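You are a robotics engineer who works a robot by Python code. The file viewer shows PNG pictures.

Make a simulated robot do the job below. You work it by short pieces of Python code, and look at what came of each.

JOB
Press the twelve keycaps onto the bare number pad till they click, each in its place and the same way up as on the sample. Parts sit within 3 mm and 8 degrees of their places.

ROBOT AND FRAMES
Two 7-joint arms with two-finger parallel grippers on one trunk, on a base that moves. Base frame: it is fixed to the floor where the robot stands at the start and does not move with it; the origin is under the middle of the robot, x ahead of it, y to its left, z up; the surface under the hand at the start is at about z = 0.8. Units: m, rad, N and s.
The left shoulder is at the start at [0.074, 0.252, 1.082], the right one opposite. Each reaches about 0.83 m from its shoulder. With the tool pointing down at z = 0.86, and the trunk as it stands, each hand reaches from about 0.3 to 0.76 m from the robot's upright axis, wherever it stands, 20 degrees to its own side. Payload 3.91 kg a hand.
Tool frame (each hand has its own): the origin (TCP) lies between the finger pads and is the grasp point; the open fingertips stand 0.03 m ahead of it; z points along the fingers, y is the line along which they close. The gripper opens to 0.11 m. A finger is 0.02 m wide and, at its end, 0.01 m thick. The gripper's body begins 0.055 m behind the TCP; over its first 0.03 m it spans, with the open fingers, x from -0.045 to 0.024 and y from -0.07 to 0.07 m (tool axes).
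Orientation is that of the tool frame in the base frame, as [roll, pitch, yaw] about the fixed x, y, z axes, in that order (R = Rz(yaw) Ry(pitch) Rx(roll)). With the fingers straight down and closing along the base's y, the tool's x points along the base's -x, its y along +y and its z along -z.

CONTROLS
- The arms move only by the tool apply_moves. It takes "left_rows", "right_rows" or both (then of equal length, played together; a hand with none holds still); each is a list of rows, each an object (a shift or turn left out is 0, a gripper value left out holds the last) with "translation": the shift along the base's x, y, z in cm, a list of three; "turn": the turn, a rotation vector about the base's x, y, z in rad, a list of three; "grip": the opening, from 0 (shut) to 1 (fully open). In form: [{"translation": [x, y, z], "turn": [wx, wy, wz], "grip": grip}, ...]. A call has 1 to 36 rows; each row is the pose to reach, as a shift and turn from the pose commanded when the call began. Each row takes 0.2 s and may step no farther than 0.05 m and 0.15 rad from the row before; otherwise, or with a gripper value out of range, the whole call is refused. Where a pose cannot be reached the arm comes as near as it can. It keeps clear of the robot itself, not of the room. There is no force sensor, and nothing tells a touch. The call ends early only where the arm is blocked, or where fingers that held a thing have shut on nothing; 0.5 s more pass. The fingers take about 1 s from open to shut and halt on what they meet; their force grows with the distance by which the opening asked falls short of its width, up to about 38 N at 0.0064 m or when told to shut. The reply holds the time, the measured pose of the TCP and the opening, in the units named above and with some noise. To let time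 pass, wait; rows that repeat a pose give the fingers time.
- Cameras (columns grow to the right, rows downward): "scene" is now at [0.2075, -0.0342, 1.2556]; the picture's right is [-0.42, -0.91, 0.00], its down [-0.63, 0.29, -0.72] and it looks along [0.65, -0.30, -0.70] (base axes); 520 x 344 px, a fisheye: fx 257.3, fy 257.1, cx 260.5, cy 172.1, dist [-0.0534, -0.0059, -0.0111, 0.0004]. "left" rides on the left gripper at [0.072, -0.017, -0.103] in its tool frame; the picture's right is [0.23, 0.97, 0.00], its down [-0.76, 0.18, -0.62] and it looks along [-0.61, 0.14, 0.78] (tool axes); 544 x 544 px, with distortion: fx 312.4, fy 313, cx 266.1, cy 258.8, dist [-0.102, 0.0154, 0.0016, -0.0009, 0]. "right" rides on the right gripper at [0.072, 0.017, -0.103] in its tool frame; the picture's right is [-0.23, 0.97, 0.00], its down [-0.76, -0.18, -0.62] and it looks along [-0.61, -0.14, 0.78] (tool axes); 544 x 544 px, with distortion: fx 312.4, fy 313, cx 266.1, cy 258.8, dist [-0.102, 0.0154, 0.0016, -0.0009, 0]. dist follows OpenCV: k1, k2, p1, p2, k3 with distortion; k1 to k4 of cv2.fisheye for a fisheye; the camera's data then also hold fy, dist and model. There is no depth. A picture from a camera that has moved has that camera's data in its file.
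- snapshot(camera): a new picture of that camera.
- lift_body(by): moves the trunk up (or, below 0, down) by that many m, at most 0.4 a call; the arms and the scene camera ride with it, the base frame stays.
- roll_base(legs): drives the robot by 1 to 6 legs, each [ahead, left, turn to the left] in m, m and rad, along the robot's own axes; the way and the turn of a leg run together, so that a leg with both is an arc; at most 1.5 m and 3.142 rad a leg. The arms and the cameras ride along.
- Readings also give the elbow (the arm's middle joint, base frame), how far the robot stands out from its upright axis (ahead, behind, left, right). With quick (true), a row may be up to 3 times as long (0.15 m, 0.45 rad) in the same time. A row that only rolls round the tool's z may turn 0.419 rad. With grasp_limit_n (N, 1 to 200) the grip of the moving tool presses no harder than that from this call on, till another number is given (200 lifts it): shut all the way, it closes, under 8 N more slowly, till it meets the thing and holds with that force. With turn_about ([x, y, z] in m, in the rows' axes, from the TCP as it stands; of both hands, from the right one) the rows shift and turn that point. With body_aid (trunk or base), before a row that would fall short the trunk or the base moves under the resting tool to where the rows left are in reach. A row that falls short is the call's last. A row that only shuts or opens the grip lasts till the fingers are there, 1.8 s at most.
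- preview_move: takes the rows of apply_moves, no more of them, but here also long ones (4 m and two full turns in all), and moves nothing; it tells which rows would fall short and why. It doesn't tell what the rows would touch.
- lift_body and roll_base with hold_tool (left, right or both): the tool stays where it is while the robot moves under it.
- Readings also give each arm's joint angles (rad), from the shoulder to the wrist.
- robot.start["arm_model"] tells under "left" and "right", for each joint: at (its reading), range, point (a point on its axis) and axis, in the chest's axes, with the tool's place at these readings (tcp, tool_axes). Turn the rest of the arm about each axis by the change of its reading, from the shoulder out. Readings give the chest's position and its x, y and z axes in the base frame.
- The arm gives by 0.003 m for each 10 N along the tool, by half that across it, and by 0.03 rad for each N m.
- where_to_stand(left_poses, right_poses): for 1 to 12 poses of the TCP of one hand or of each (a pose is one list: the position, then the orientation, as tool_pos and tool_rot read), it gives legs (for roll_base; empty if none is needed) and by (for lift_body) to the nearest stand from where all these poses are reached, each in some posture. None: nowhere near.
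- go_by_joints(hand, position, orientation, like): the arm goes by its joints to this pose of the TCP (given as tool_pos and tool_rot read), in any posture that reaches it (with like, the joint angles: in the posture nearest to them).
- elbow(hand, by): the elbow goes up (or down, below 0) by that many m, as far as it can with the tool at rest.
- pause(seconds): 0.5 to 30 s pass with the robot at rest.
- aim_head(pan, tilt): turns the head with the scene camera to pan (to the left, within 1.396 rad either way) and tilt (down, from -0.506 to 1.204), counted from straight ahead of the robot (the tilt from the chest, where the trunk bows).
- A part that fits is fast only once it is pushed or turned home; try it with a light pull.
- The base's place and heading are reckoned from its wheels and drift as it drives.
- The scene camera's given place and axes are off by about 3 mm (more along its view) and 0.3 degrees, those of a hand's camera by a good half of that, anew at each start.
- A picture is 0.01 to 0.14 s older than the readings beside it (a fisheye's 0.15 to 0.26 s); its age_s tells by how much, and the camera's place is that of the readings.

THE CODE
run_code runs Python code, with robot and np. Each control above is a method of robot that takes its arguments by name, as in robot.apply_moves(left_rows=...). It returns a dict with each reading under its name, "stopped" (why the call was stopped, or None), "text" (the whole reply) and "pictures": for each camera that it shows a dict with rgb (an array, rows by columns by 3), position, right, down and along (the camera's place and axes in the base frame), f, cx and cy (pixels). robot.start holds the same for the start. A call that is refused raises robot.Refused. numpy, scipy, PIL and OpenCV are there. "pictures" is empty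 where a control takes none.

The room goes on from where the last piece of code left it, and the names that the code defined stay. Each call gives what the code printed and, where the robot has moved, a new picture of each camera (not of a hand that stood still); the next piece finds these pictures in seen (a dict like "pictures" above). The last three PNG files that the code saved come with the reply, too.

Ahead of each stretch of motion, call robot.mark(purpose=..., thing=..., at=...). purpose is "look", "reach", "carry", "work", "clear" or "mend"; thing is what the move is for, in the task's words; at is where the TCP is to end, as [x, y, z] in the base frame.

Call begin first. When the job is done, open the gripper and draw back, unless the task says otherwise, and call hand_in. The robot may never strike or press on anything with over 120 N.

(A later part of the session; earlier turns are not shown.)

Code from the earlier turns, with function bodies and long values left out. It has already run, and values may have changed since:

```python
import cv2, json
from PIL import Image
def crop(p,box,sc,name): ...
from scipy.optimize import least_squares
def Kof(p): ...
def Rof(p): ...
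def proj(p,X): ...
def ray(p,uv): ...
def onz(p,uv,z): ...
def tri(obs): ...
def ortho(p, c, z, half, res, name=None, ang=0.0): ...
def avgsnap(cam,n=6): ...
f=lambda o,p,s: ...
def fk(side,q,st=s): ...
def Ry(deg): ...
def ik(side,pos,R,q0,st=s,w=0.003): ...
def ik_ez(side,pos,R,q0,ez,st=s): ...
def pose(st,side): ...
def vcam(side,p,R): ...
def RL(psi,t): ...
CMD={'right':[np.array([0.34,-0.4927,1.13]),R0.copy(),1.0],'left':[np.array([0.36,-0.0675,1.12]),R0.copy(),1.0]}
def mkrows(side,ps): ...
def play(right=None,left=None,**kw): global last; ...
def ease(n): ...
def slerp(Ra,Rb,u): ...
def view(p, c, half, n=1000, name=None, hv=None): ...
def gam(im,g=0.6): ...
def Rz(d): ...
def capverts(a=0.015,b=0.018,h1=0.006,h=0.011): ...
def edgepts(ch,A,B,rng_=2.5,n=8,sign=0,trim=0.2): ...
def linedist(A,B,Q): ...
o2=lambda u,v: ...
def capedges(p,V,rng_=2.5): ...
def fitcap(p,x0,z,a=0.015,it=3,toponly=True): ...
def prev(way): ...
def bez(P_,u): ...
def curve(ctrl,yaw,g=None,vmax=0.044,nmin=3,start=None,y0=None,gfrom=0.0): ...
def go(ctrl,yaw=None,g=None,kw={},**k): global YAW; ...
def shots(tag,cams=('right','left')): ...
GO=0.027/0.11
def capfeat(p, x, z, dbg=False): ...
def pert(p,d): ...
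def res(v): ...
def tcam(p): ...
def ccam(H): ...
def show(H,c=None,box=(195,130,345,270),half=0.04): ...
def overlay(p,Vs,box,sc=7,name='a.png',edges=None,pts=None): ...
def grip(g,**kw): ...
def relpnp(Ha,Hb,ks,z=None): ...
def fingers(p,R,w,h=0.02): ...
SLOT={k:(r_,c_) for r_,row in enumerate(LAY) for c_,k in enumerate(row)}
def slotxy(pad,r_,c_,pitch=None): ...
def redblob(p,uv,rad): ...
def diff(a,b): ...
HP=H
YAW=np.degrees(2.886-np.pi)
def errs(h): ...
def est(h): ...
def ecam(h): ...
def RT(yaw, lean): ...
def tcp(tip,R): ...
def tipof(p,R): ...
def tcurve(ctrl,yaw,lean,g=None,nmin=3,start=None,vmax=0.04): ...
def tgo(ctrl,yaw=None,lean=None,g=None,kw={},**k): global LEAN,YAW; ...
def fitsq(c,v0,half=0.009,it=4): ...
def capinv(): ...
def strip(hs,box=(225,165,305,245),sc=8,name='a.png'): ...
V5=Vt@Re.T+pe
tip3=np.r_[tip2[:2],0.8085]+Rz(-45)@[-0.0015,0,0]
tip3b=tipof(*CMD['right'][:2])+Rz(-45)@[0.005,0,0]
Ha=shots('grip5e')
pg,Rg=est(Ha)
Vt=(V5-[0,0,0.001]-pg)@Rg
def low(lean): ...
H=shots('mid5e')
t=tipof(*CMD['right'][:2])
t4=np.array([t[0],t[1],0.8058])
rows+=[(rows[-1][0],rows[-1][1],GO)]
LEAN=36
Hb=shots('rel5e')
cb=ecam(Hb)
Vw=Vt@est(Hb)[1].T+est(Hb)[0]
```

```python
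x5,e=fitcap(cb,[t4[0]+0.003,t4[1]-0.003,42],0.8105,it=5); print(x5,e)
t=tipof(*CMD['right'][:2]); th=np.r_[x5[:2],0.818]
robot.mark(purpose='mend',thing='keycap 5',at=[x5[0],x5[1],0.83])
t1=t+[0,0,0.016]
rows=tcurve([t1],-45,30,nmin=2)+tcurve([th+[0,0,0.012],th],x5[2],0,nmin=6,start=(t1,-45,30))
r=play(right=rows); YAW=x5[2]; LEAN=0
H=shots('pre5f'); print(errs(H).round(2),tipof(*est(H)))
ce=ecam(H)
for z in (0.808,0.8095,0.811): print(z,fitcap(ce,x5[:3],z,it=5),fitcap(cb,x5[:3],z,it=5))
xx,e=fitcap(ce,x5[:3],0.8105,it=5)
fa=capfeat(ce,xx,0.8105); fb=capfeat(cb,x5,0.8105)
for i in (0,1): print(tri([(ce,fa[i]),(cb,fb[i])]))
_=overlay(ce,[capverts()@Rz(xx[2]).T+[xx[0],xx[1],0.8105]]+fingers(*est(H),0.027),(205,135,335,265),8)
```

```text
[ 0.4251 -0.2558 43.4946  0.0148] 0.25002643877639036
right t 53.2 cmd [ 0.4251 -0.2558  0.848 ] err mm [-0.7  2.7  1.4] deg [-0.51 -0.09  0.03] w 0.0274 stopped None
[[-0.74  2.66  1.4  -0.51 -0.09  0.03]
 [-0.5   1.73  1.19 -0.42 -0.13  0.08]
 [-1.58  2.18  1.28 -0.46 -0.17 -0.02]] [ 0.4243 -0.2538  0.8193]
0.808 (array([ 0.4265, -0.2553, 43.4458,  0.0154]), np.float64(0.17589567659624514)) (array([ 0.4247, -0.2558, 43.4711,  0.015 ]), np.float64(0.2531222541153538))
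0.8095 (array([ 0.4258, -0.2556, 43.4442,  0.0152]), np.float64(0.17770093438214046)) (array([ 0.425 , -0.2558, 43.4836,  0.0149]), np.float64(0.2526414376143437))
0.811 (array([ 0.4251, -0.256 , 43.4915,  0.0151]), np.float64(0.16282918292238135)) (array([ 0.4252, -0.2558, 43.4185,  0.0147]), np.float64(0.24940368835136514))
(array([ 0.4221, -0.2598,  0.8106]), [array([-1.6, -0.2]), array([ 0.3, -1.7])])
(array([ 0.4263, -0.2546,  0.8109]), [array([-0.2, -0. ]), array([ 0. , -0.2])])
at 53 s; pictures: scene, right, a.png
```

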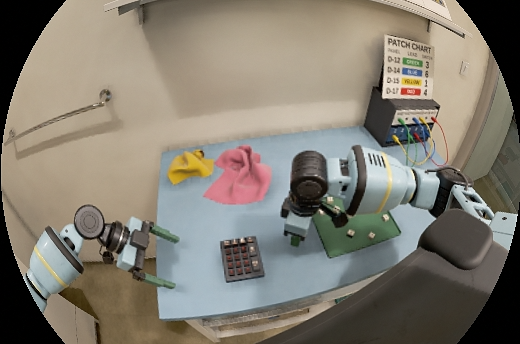

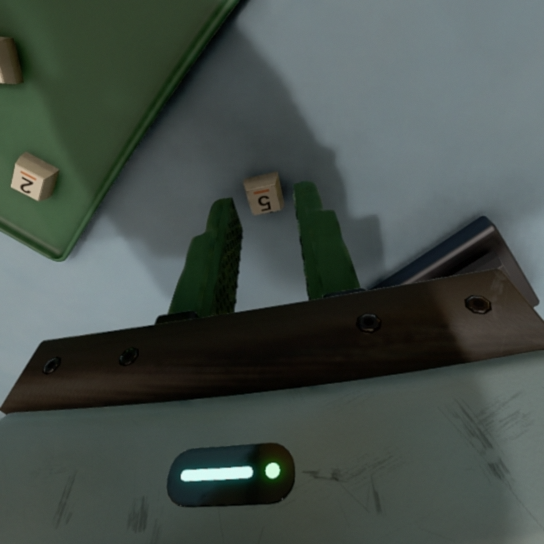

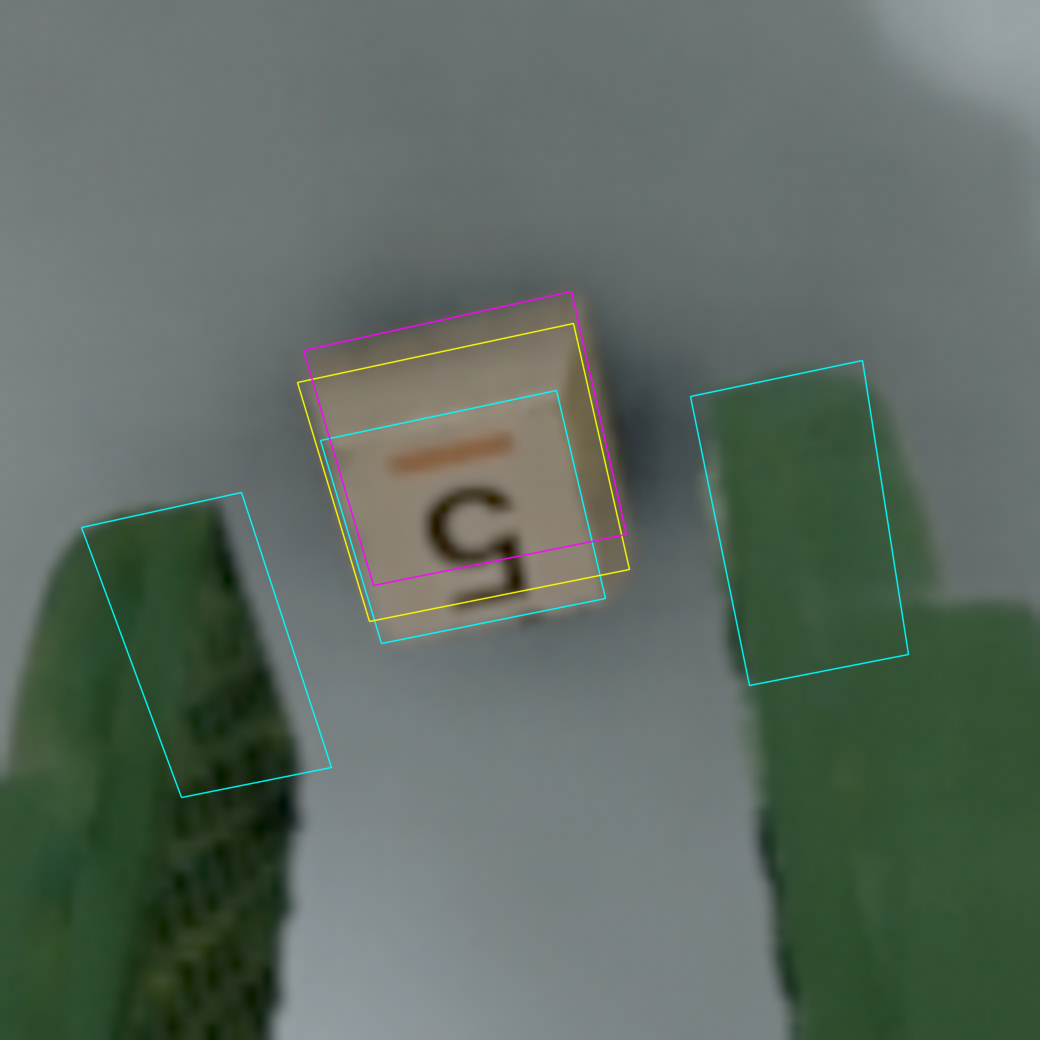

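```python
CMD['right'][0]=CMD['right'][0]+[-0.0002,0.0010,0.0006]
tg=np.array([0.4252,-0.2559-0.0005,0.8000])
r=tgo([tg+[0,0,0.006],tg],nmin=4)
H=shots('at5f'); print(errs(H).round(2),tipof(*est(H)))
r=grip(0.0,grasp_limit_n=6)
Ha=shots('grip5f'); print(errs(Ha).round(2))
robot.mark(purpose='carry',thing='keycap 5',at=[0.436,-0.104,0.855])
if last['right_gripper_width']>0.017:
    r=tgo([tg+[0,0,0.005]],nmin=3)
Hc=shots('lift5f'); strip([H,Ha,Hc],sc=7)
```

```text
right t 54.4 cmd [ 0.4252 -0.2564  0.83  ] err mm [-2.8 -0.9 -0. ] deg [-0.51 -0.09  0.03] w 0.0273 stopped None
[[-2.8  -0.9  -0.   -0.51 -0.09  0.03]
 [-1.02 -0.58 -0.71 -0.4  -0.16  0.07]
 [-1.41  0.12  0.68 -0.4  -0.13 -0.04]] [ 0.4235 -0.2571  0.8   ]
right t 55.3 cmd [ 0.4252 -0.2564  0.83  ] err mm [-2.7 -0.8 -0. ] deg [-0.51 -0.09  0.03] w 0.0175 stopped None
[[-2.7  -0.8  -0.   -0.51 -0.09  0.03]
 [-1.04 -0.58 -0.76 -0.4  -0.16  0.07]
 [-1.41  0.1   0.67 -0.4  -0.12 -0.05]]
right t 56.2 cmd [ 0.4252 -0.2564  0.835 ] err mm [-1.6  0.   0.9] deg [-0.51 -0.09  0.03] w 0.0174 stopped None
at 56 s; pictures: scene, right, a.png
```

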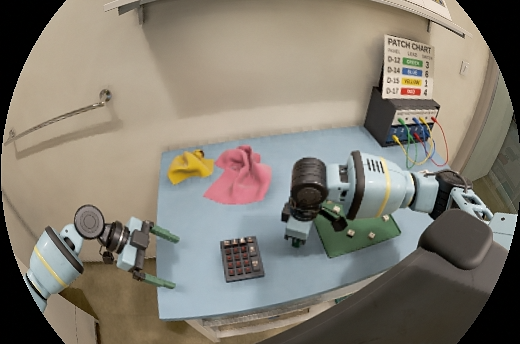

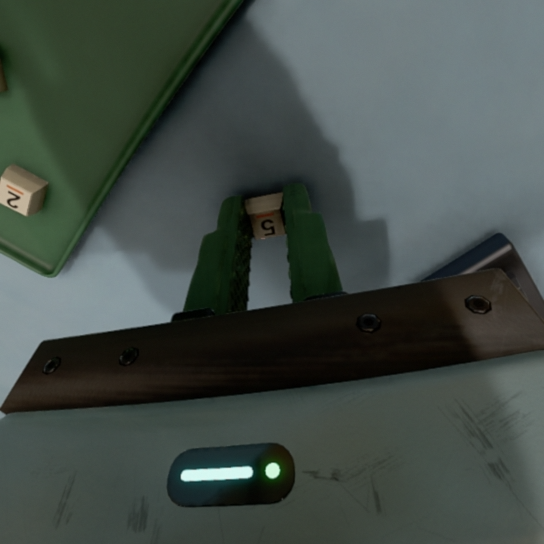

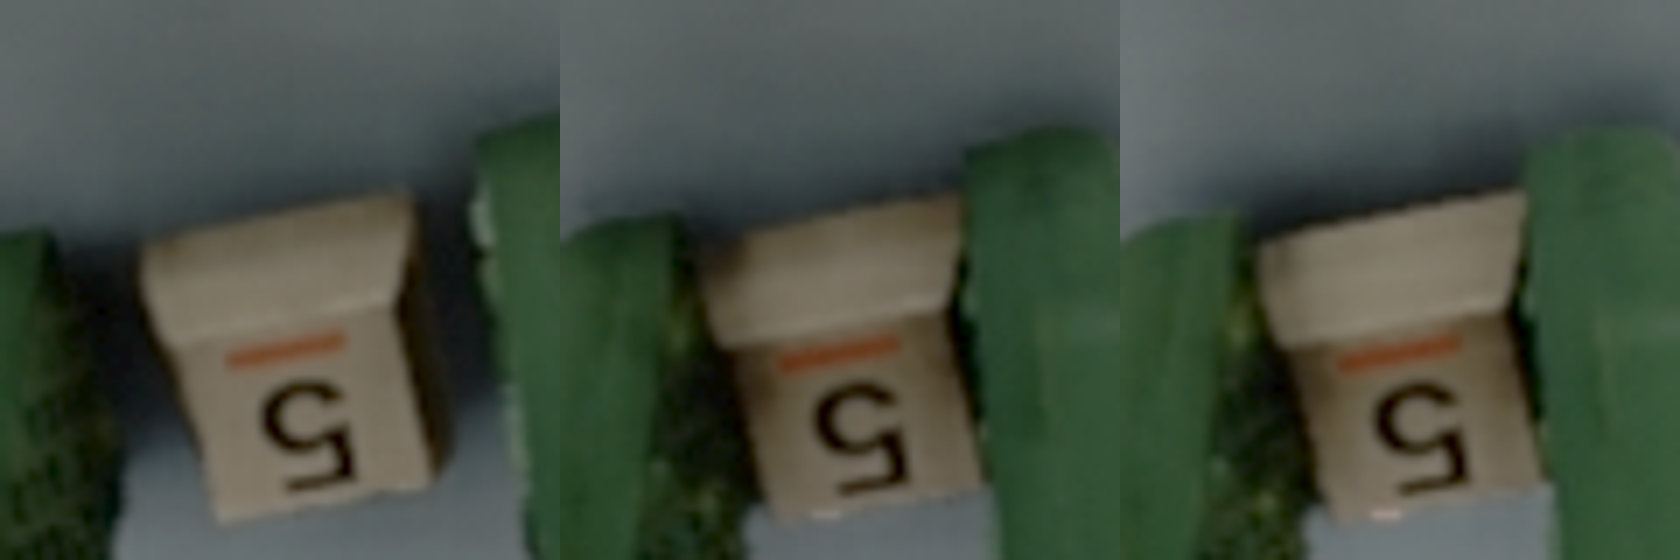

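```python
def drift(ha,hb,box=(254,208,282,238)):
    g=[]
    for h in (ha,hb):
        a=np.log(h['right']['rgb'][...,2].astype(np.float32)+10); g.append(cv2.GaussianBlur(a,(0,0),0.7)-cv2.GaussianBlur(a,(0,0),3))
    Wm=np.array([[1,0,box[0]],[0,1,box[1]]],np.float32)
    cc,Wm=cv2.findTransformECC(g[0][box[1]:box[3],box[0]:box[2]].copy(),g[1],Wm,cv2.MOTION_TRANSLATION,(3,100,1e-6),None,1)
    return round(cc,3),(Wm[:,2]-box[:2]).round(2)
print(drift(Ha,Hc))
def fitpad(c,pad0,ks,rad=9,fixz=None):
    ob={}
    for k in ks:
        u,n=redblob(c,proj(c,slotxy(pad0,*SLOT[k])),rad)
        if u is not None: ob[k]=(u,n)
    med=np.median([n for u,n in ob.values()]); ks=[k for k in ob if ob[k][1]>0.7*med]
    U=np.array([ob[k][0] for k in ks])
    def res(v):
        e=(proj(c,[slotxy(v,*SLOT[k]) for k in ks])-U).ravel()
        return e if fixz is None else np.r_[e,(v[2]-fixz)*300,(v[3]-pad0[3])*0.3]
    o=least_squares(res,pad0,x_scale=[1e-3,1e-3,1e-3,1],loss='soft_l1',f_scale=0.3)
    return o.x,round(np.std(o.fun),2),ks
cp=ecam(HP); print(fitpad(cp,np.array([0.4262,-0.1024,0.822,-13.25]),list(SLOT)))
for PITCH in (0.01905,0.0192,0.0195): print(PITCH,fitpad(cp,np.array([0.4262,-0.1024,0.822,-13.25]),list(SLOT))[0])
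PITCH=0.019
# cap in the hand
def inhand(hopen,z,x0):
    c=ecam(hopen); x,e=fitcap(c,x0,z,it=5); p,R=est(hopen); return (np.r_[x[:2],z]-p)@R,x,e
print(inhand(H,0.8108,xx[:3]))
```

```text
(0.994, array([ 0.03, -0.01]))
(array([  0.4279,  -0.0977,   0.826 , -13.0174]), np.float64(0.14), ['7', '8', '4', '5', '6', '1', '2', '3', '0', '00', '.'])
0.01905 [  0.4281  -0.0977   0.8255 -13.0174]
0.0192 [  0.4286  -0.0977   0.8241 -13.0174]
0.0195 [  0.4297  -0.0978   0.8213 -13.0174]
(array([-0.0015, -0.0002,  0.0192]), array([ 0.4247, -0.2561, 42.7779,  0.0148]), np.float64(0.4965385402278787))
at 56 s; pictures: none, as the robot has not moved
```

```python
pad=np.array([0.4281,-0.0977,0.8255,-13.1])
t=tipof(*CMD['right'][:2]); tg=slotxy(pad,*SLOT['5'])-Rz(pad[3])@[0.0015,0,0]; tg[2]=0.845
robot.mark(purpose='carry',thing='keycap 5',at=[tg[0],tg[1],0.859])
r=tgo([t+[0,0,0.05],t+[0,0.02,0.055],tg+[0,0,0.015],tg],pad[3],nmin=9)
H=shots('over5b'); print(errs(H).round(2),drift(Hc,H))
ce=ecam(H); print(fitpad(ce,pad,['1','2','3','0','00','.']))
UV=show(H,slotxy(pad,*SLOT['5'])+[0,0,0.01],box=(190,90,350,250))
```

```text
right t 58.8 cmd [ 0.4359 -0.0995  0.875 ] err mm [0.7 1.1 0. ] deg [-0.2   0.05 -0.11] w 0.0174 stopped None
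[[ 0.71  1.11  0.   -0.2   0.05 -0.11]
 [ 0.87 -0.04 -1.   -0.25  0.07 -0.12]
 [-0.07  0.14  0.7  -0.24  0.03 -0.14]] (0.846, array([ 0.04, -0.14]))
(array([  0.427 ,  -0.0983,   0.8268, -13.2136]), np.float64(0.12), ['1', '2', '3', '0', '00', '.'])
at 59 s; pictures: scene, right, a.png, b.png
```

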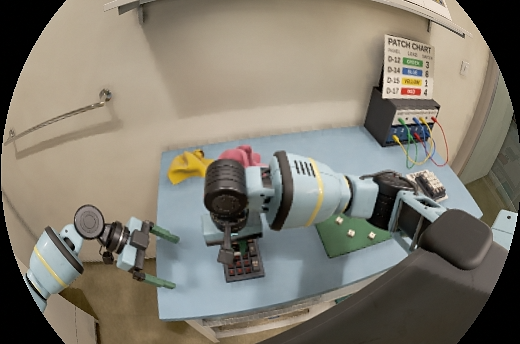

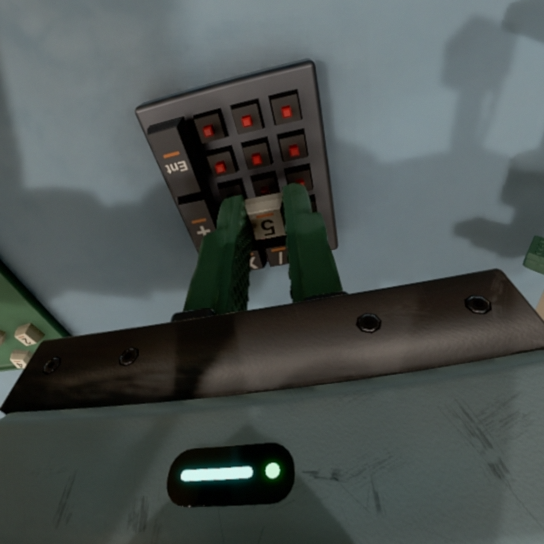

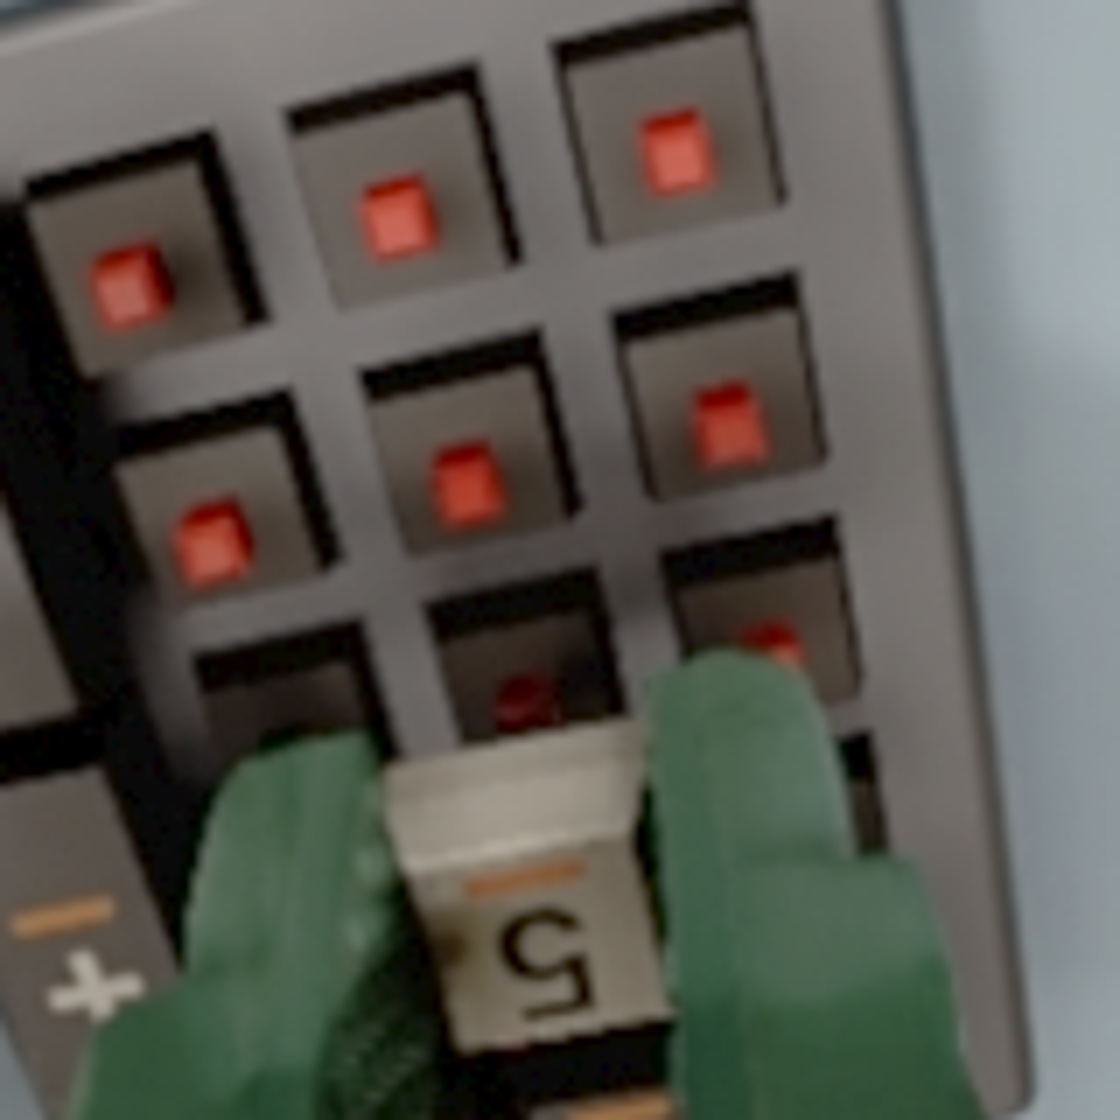

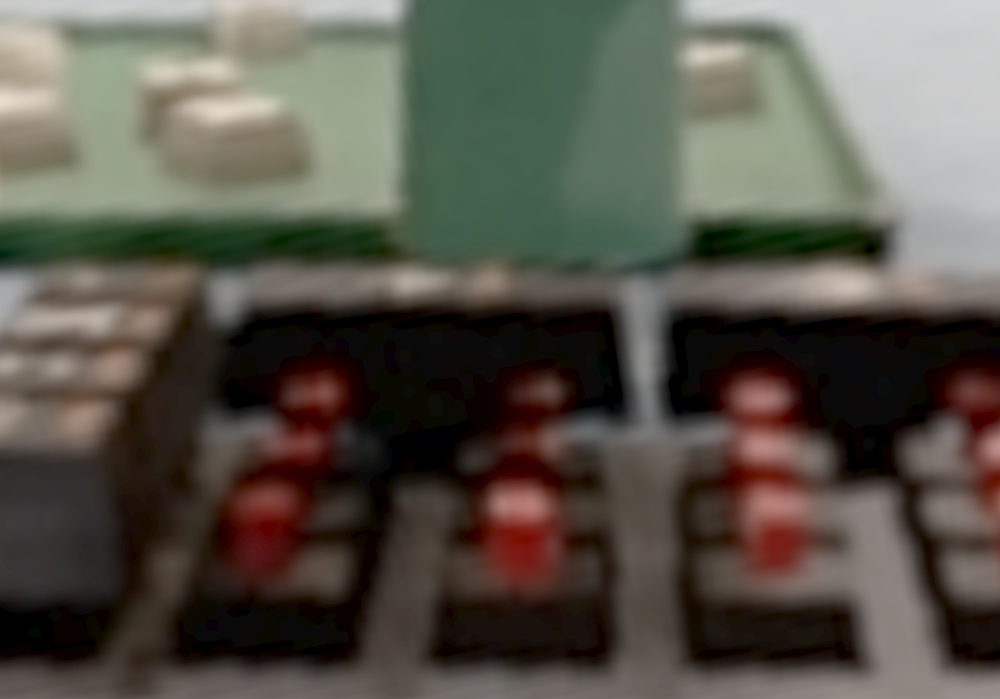

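```python
pad=np.array([0.4274,-0.0983,0.8260,-13.2]); ZS=0.8280
tg=slotxy(pad,*SLOT['5'])-Rz(pad[3])@[0.0015,0,0]-[0.0003,0.0003,0]; tg[2]=ZS+0.0006
r=tgo([tg],nmin=4)
Ha=shots('on5'); print(errs(Ha).round(2),drift(Hc,Ha),fitpad(ecam(Ha),pad,['1','2','3','0','00','.']),tipof(*est(Ha))-slotxy(pad,*SLOT['5']))
r=grip(0.023/0.11)
H=shots('rel5'); print(drift(Ha,H))
def sides(hs,c,half=0.03,name='b.png',n=800):
    Image.fromarray(np.hstack([gam(view(h['left'],c,half,n,hv=half*0.7)[0]) for h in hs])).save(name)
strip([Ha,H],box=(215,150,315,250)); sides([Ha,H],slotxy(pad,*SLOT['5'])+[0,0,0.005])
```

```text
right t 59.9 cmd [ 0.4349 -0.1004  0.8586] err mm [ 0.  -0.3  0.3] deg [-0.2   0.05 -0.11] w 0.0174 stopped None
[[ 0.01 -0.27  0.3  -0.2   0.05 -0.11]
 [ 1.09 -0.46 -0.82 -0.14  0.01 -0.06]
 [ 0.83 -0.47  0.61 -0.2   0.   -0.05]] (0.848, array([ 0.07, -0.13])) (array([  0.427 ,  -0.0981,   0.8267, -13.3761]), np.float64(0.13), ['1', '2', '3', '0', '00', '.']) [-0.0011 -0.0005  0.0026]
right t 60.5 cmd [ 0.4349 -0.1004  0.8586] err mm [-0.1 -0.3  0. ] deg [-0.2   0.05 -0.11] w 0.0224 stopped None
Traceback (most recent call last):
  File "code44", line 7, in <module>
    H=shots('rel5'); print(drift(Ha,H))
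                           ~~~~~^^^^^^
  File "code42", line 7, in drift
    cc,Wm=cv2.findTransformECC(g[0][box[1]:box[3],box[0]:box[2]].copy(),g[1],Wm,cv2.MOTION_TRANSLATION,(3,100,1e-6),None,1)
          ~~~~~~~~~~~~~~~~~~~~^^^^^^^^^^^^^^^^^^^^^^^^^^^^^^^^^^^^^^^^^^^^^^^^^^^^^^^^^^^^^^^^^^^^^^^^^^^^^^^^^^^^^^^^^^^^^
cv2.error: OpenCV(4.12.0) /io/opencv/modules/video/src/ecc.cpp:589: error: (-7:Iterations do not converge) The algorithm stopped before its convergence. The correlation is going to be minimized. Images may be uncorrelated or non-overlapped in function 'findTransformECC'
at 61 s; pictures: scene, right
```

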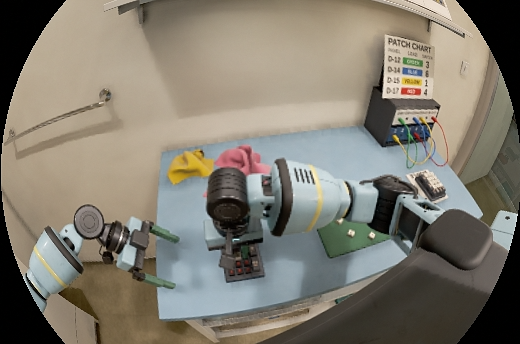

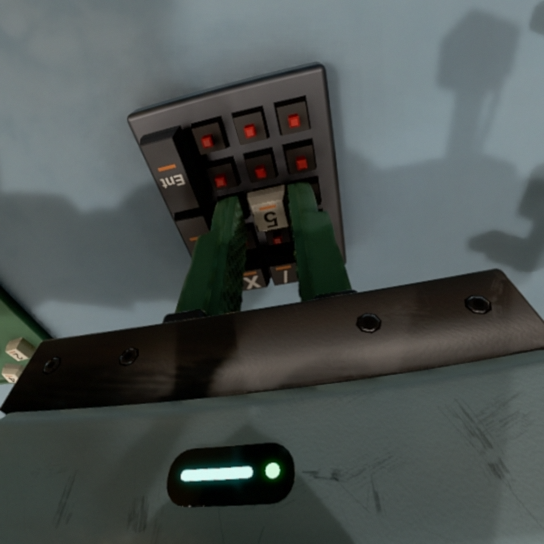

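```python
_drift=drift
def drift(*a,**k):
    try: return _drift(*a,**k)
    except cv2.error: return (0,np.array([9,9.]))
def sides(hs,c,half=0.03,name='b.png',n=800):
    Image.fromarray(np.hstack([gam(view(h['left'],c,half,n,hv=half*0.7)[0]) for h in hs])).save(name)
strip([Ha,H],box=(215,150,315,250)); sides([Ha,H],slotxy(pad,*SLOT['5'])+[0,0,0.005])
ce=ecam(H); s5=slotxy(pad,*SLOT['5']); print(s5)
for z in (0.834,0.836,0.838): print(z,fitcap(ce,[s5[0],s5[1],-13],z,it=5))
```

```text
[ 0.4366 -0.1005  0.826 ]
0.834 (array([  0.4363,  -0.1005, -12.8931,   0.015 ]), np.float64(0.5317316321213467))
0.836 (array([  0.4352,  -0.0999, -12.8746,   0.0148]), np.float64(0.5342809198667556))
0.838 (array([  0.4366,  -0.0998, -12.1451,   0.0138]), np.float64(0.8725556868200987))
at 61 s; pictures: a.png, b.png
```

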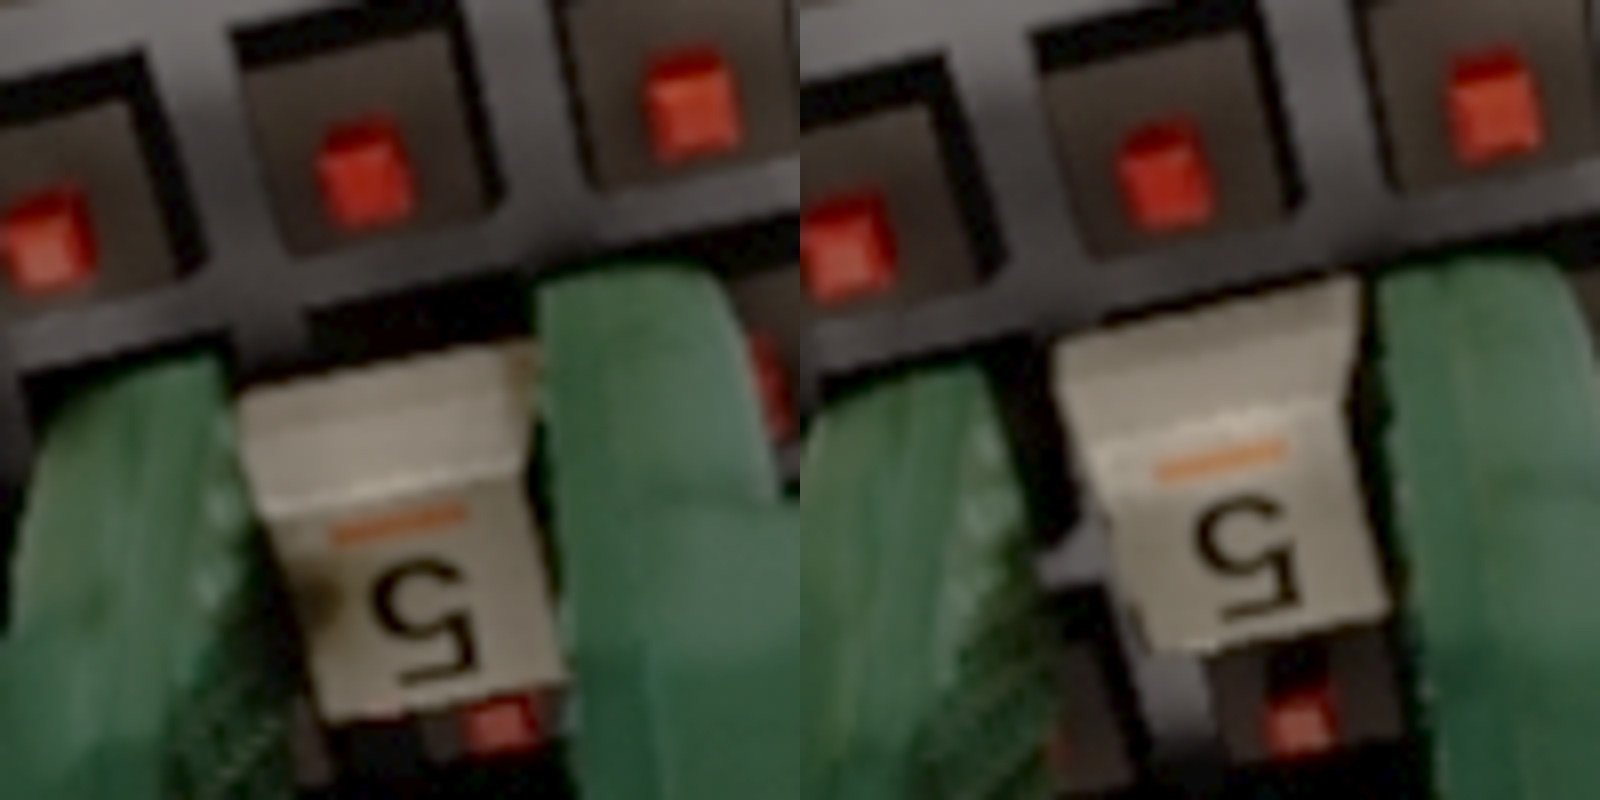

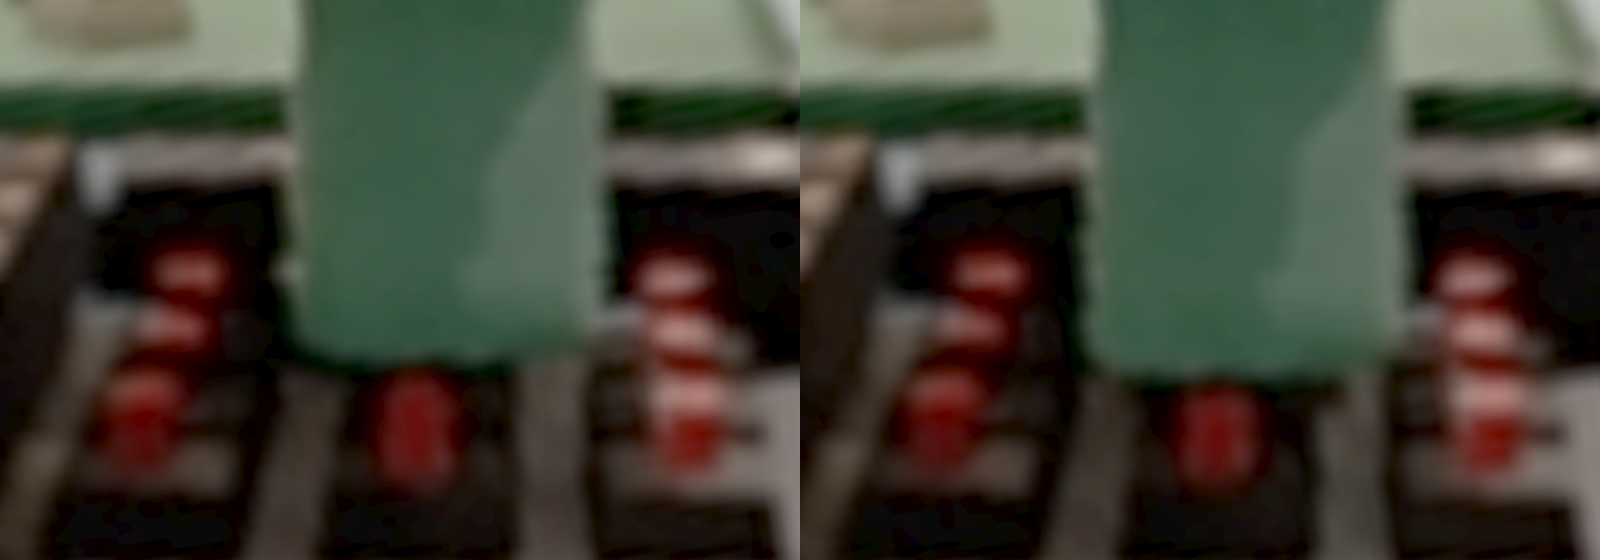

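```python
t=tipof(*CMD['right'][:2]); tp=slotxy(pad,*SLOT['5'])+[-0.0006,0.0003,0]; tp[2]=0.840
robot.mark(purpose='work',thing='keycap 5',at=[tp[0],tp[1],0.863])
rows=tcurve([t+[0,0,0.009],tp],YAW,0,nmin=3)
r=play(right=rows)
Hb=shots('up5')
r=grip(0.0,grasp_limit_n=20)
Ha=shots('prepress5'); print(errs(Ha).round(2))
strip([Hb,Ha],box=(215,140,315,240)); sides([Hb,Ha],slotxy(pad,*SLOT['5'])+[0.005,0,0.005])
print(fitcap(ecam(Hb),[s5[0],s5[1],-13],0.834,it=5),fitpad(ecam(Hb),pad,['1','2','3','0','00','.']))
```

```text
right t 61.6 cmd [ 0.436  -0.1002  0.87  ] err mm [ 0.7  0.2 -0.7] deg [-0.2   0.05 -0.11] w 0.0224 stopped None
right t 62.5 cmd [ 0.436  -0.1002  0.87  ] err mm [ 0.7 -0.  -0.6] deg [-0.2   0.05 -0.11] w 0.0 stopped None
[[ 0.65 -0.03 -0.6  -0.2   0.05 -0.11]
 [-0.04 -1.02 -1.61 -0.16  0.08 -0.07]
 [ 0.53 -1.91 -0.39 -0.27  0.04 -0.  ]]
(array([  0.4369,  -0.1015, -12.2734,   0.0152]), np.float64(0.40088413776848625)) (array([  0.4274,  -0.099 ,   0.8263, -13.3022]), np.float64(0.15), ['1', '2', '3', '0', '00', '.'])
at 63 s; pictures: scene, right, a.png, b.png
```

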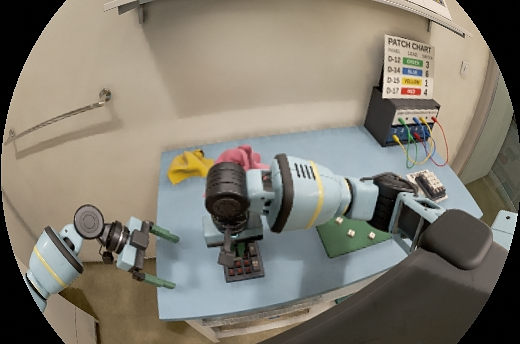

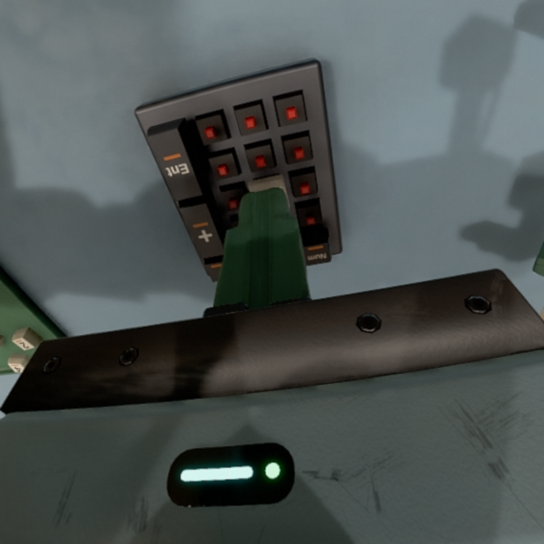

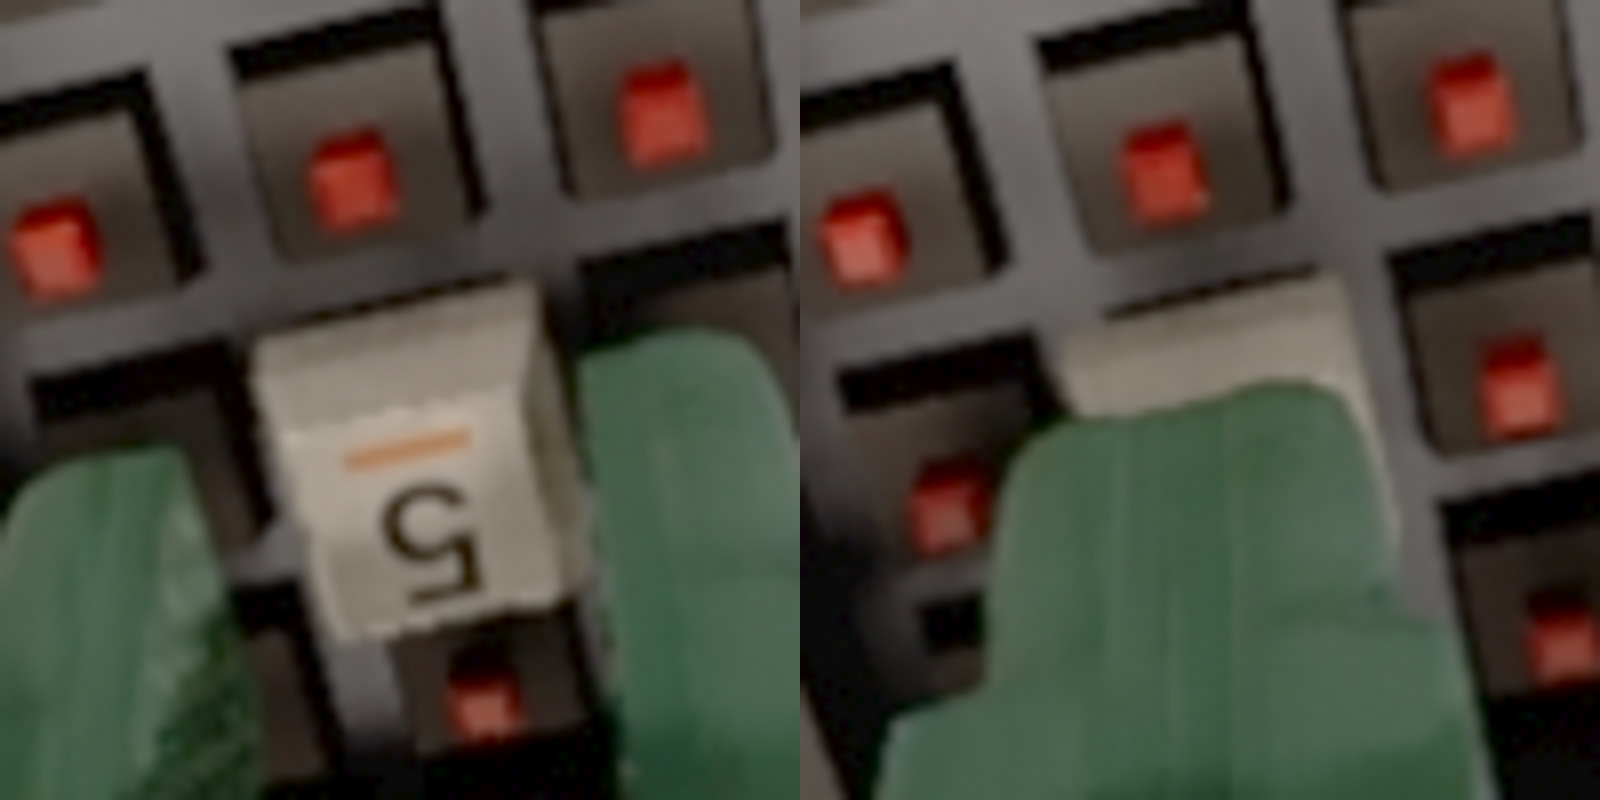

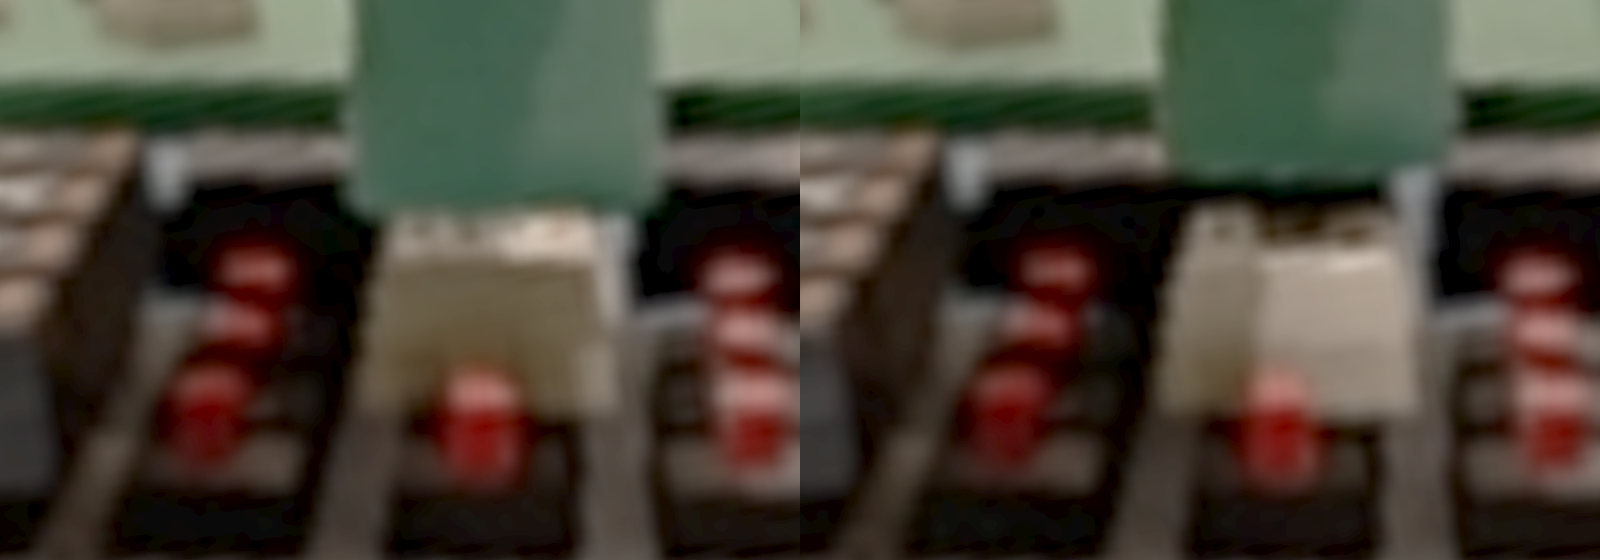

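```python
ZK=0.834
r=tgo([np.r_[tp[:2],ZK-0.0065]],nmin=4)
Hp=shots('press5'); print(errs(Hp).round(2),tipof(*est(Hp)),fitpad(ecam(Hp),pad,['1','2','3','0','00','.']))
r=tgo([tp],nmin=2)
H=shots('after5'); print(errs(H).round(2))
strip([Ha,Hp,H],box=(225,140,305,240),sc=7); sides([Ha,Hp,H],slotxy(pad,*SLOT['5'])+[0.0,0,0.005],half=0.02,n=560)
```

```text
right t 63.5 cmd [ 0.436  -0.1002  0.8575] err mm [ 1.3 -0.1  6. ] deg [-0.13 -0.15 -0.17] w 0.0 stopped None
[[ 1.25 -0.13  6.   -0.13 -0.15 -0.17]
 [ 0.05 -0.34  6.38 -0.15 -0.19 -0.04]
 [ 1.31 -0.49  6.62 -0.25 -0.32 -0.1 ]] [ 0.437  -0.1006  0.8338] (array([  0.4276,  -0.0977,   0.8282, -13.1449]), np.float64(0.15), ['1', '2', '3', '0', '00', '.'])
right t 64.1 cmd [ 0.436  -0.1002  0.87  ] err mm [ 0.1 -1.2  1.8] deg [-0.21 -0.01 -0.17] w 0.0 stopped None
[[ 0.05 -1.23  1.8  -0.21 -0.01 -0.17]
 [-0.74 -0.18 -0.38 -0.25  0.03 -0.04]
 [-0.44 -0.33  0.67 -0.26 -0.02  0.05]]
at 64 s; pictures: scene, a.png, b.png
```

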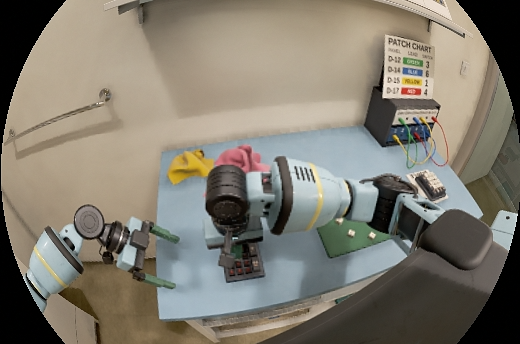

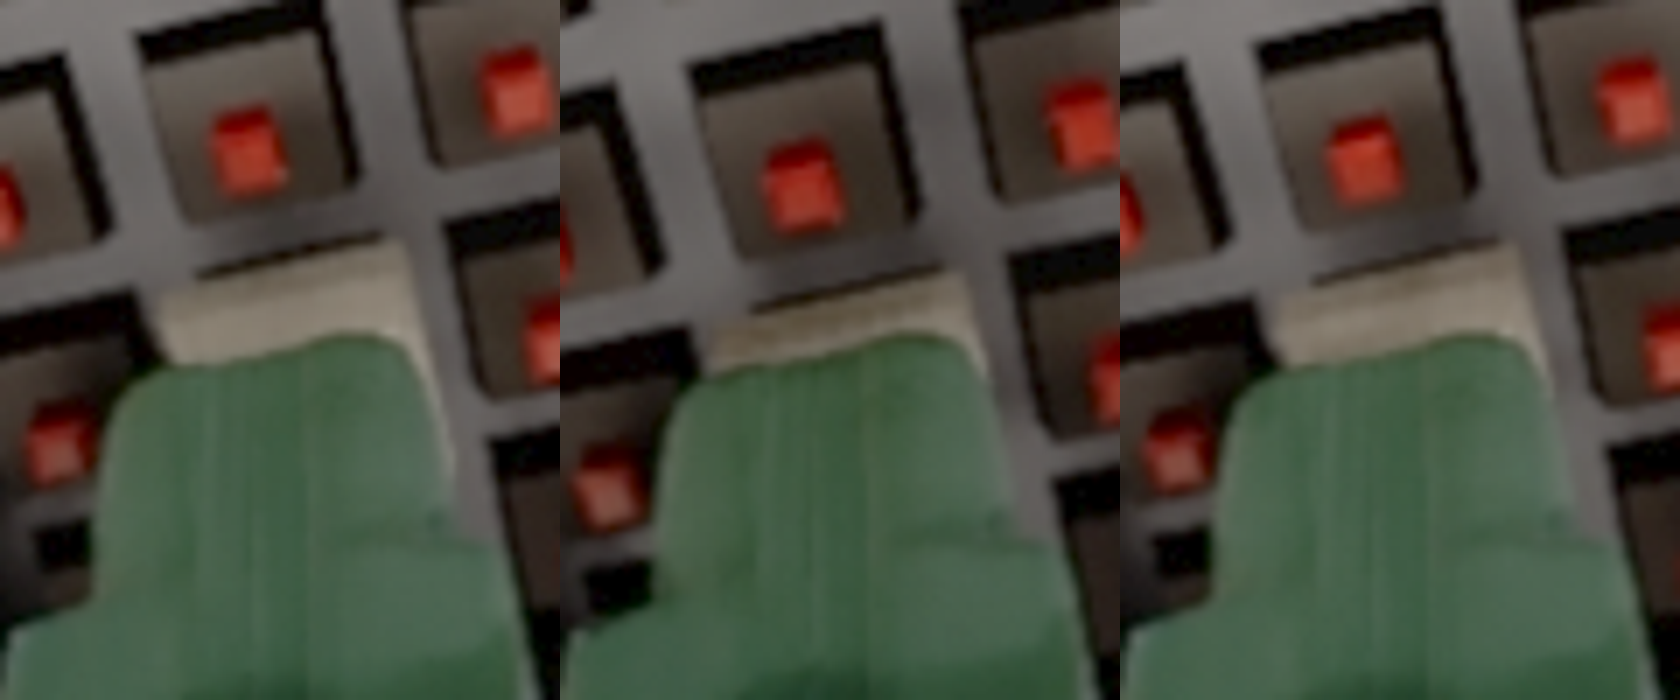

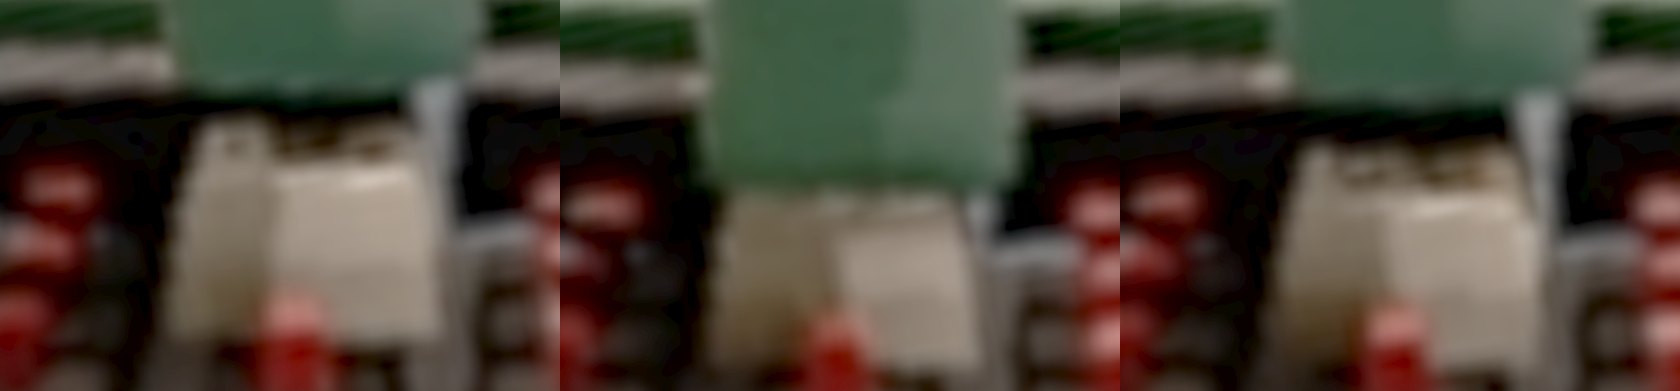

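```python
LREF=Ha['left']
def lalign(h):
    # warp the left picture onto the reference one, using the pad's body
    g=[cv2.GaussianBlur(np.log(x['rgb'].astype(np.float32).mean(2)+10),(0,0),0.8) for x in (LREF,h['left'])]
    g=[a-cv2.GaussianBlur(a,(0,0),3) for a in g]
    box=(203,172,350,212); Wm=np.array([[1,0,box[0]],[0,1,box[1]]],np.float32)
    cc,Wm=cv2.findTransformECC(g[0][box[1]:box[3],box[0]:box[2]].copy(),g[1],Wm,cv2.MOTION_TRANSLATION,(3,100,1e-6),None,1)
    d=Wm[:,2]-box[:2]; c=dict(LREF); c['rgb']=h['left']['rgb']; c['cx']+=d[0]; c['cy']+=d[1]; c['d']=d; return c
def sides(hs,c,half=0.03,name='b.png',n=800,asp=0.7,lines=False):
    im=np.hstack([gam(view(lalign(h),c,half,n,hv=half*asp)[0]) for h in hs])
    if lines:
        for k in np.arange(0,im.shape[0],n*0.002/(2*half)): im[int(k),::6]=(0,255,255)
    Image.fromarray(im).save(name)
print([lalign(h)['d'] for h in (Hb,Ha,Hp,H)])
sides([Ha,H],slotxy(pad,*SLOT['5'])+[0.006,0,0.003],half=0.02,n=800,lines=True)
def pfit(h,ks=['1','2','3','0','00','.']):
    c=ecam(h); v,e,_=fitpad(c,pad,ks); return c,v
ims=[]
for h in (Ha,Hp,H):
    c,v=pfit(h); s_=slotxy(v,*SLOT['5']); im=gam(ortho(c,s_[:2]-(Rz(v[3])@[0.01,0,0])[:2],v[2]-0.002,0.014,0.00005,ang=np.radians(v[3]))).copy(); im[::20,::6]=(0,255,255); ims.append(im)
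Image.fromarray(np.hstack(ims)).save('a.png')
```

```text
[array([ 0.0111, -0.0005]), array([0., 0.]), array([ 0.7771, -0.3418]), array([ 0.1492, -0.2522])]
at 64 s; pictures: b.png, a.png
```

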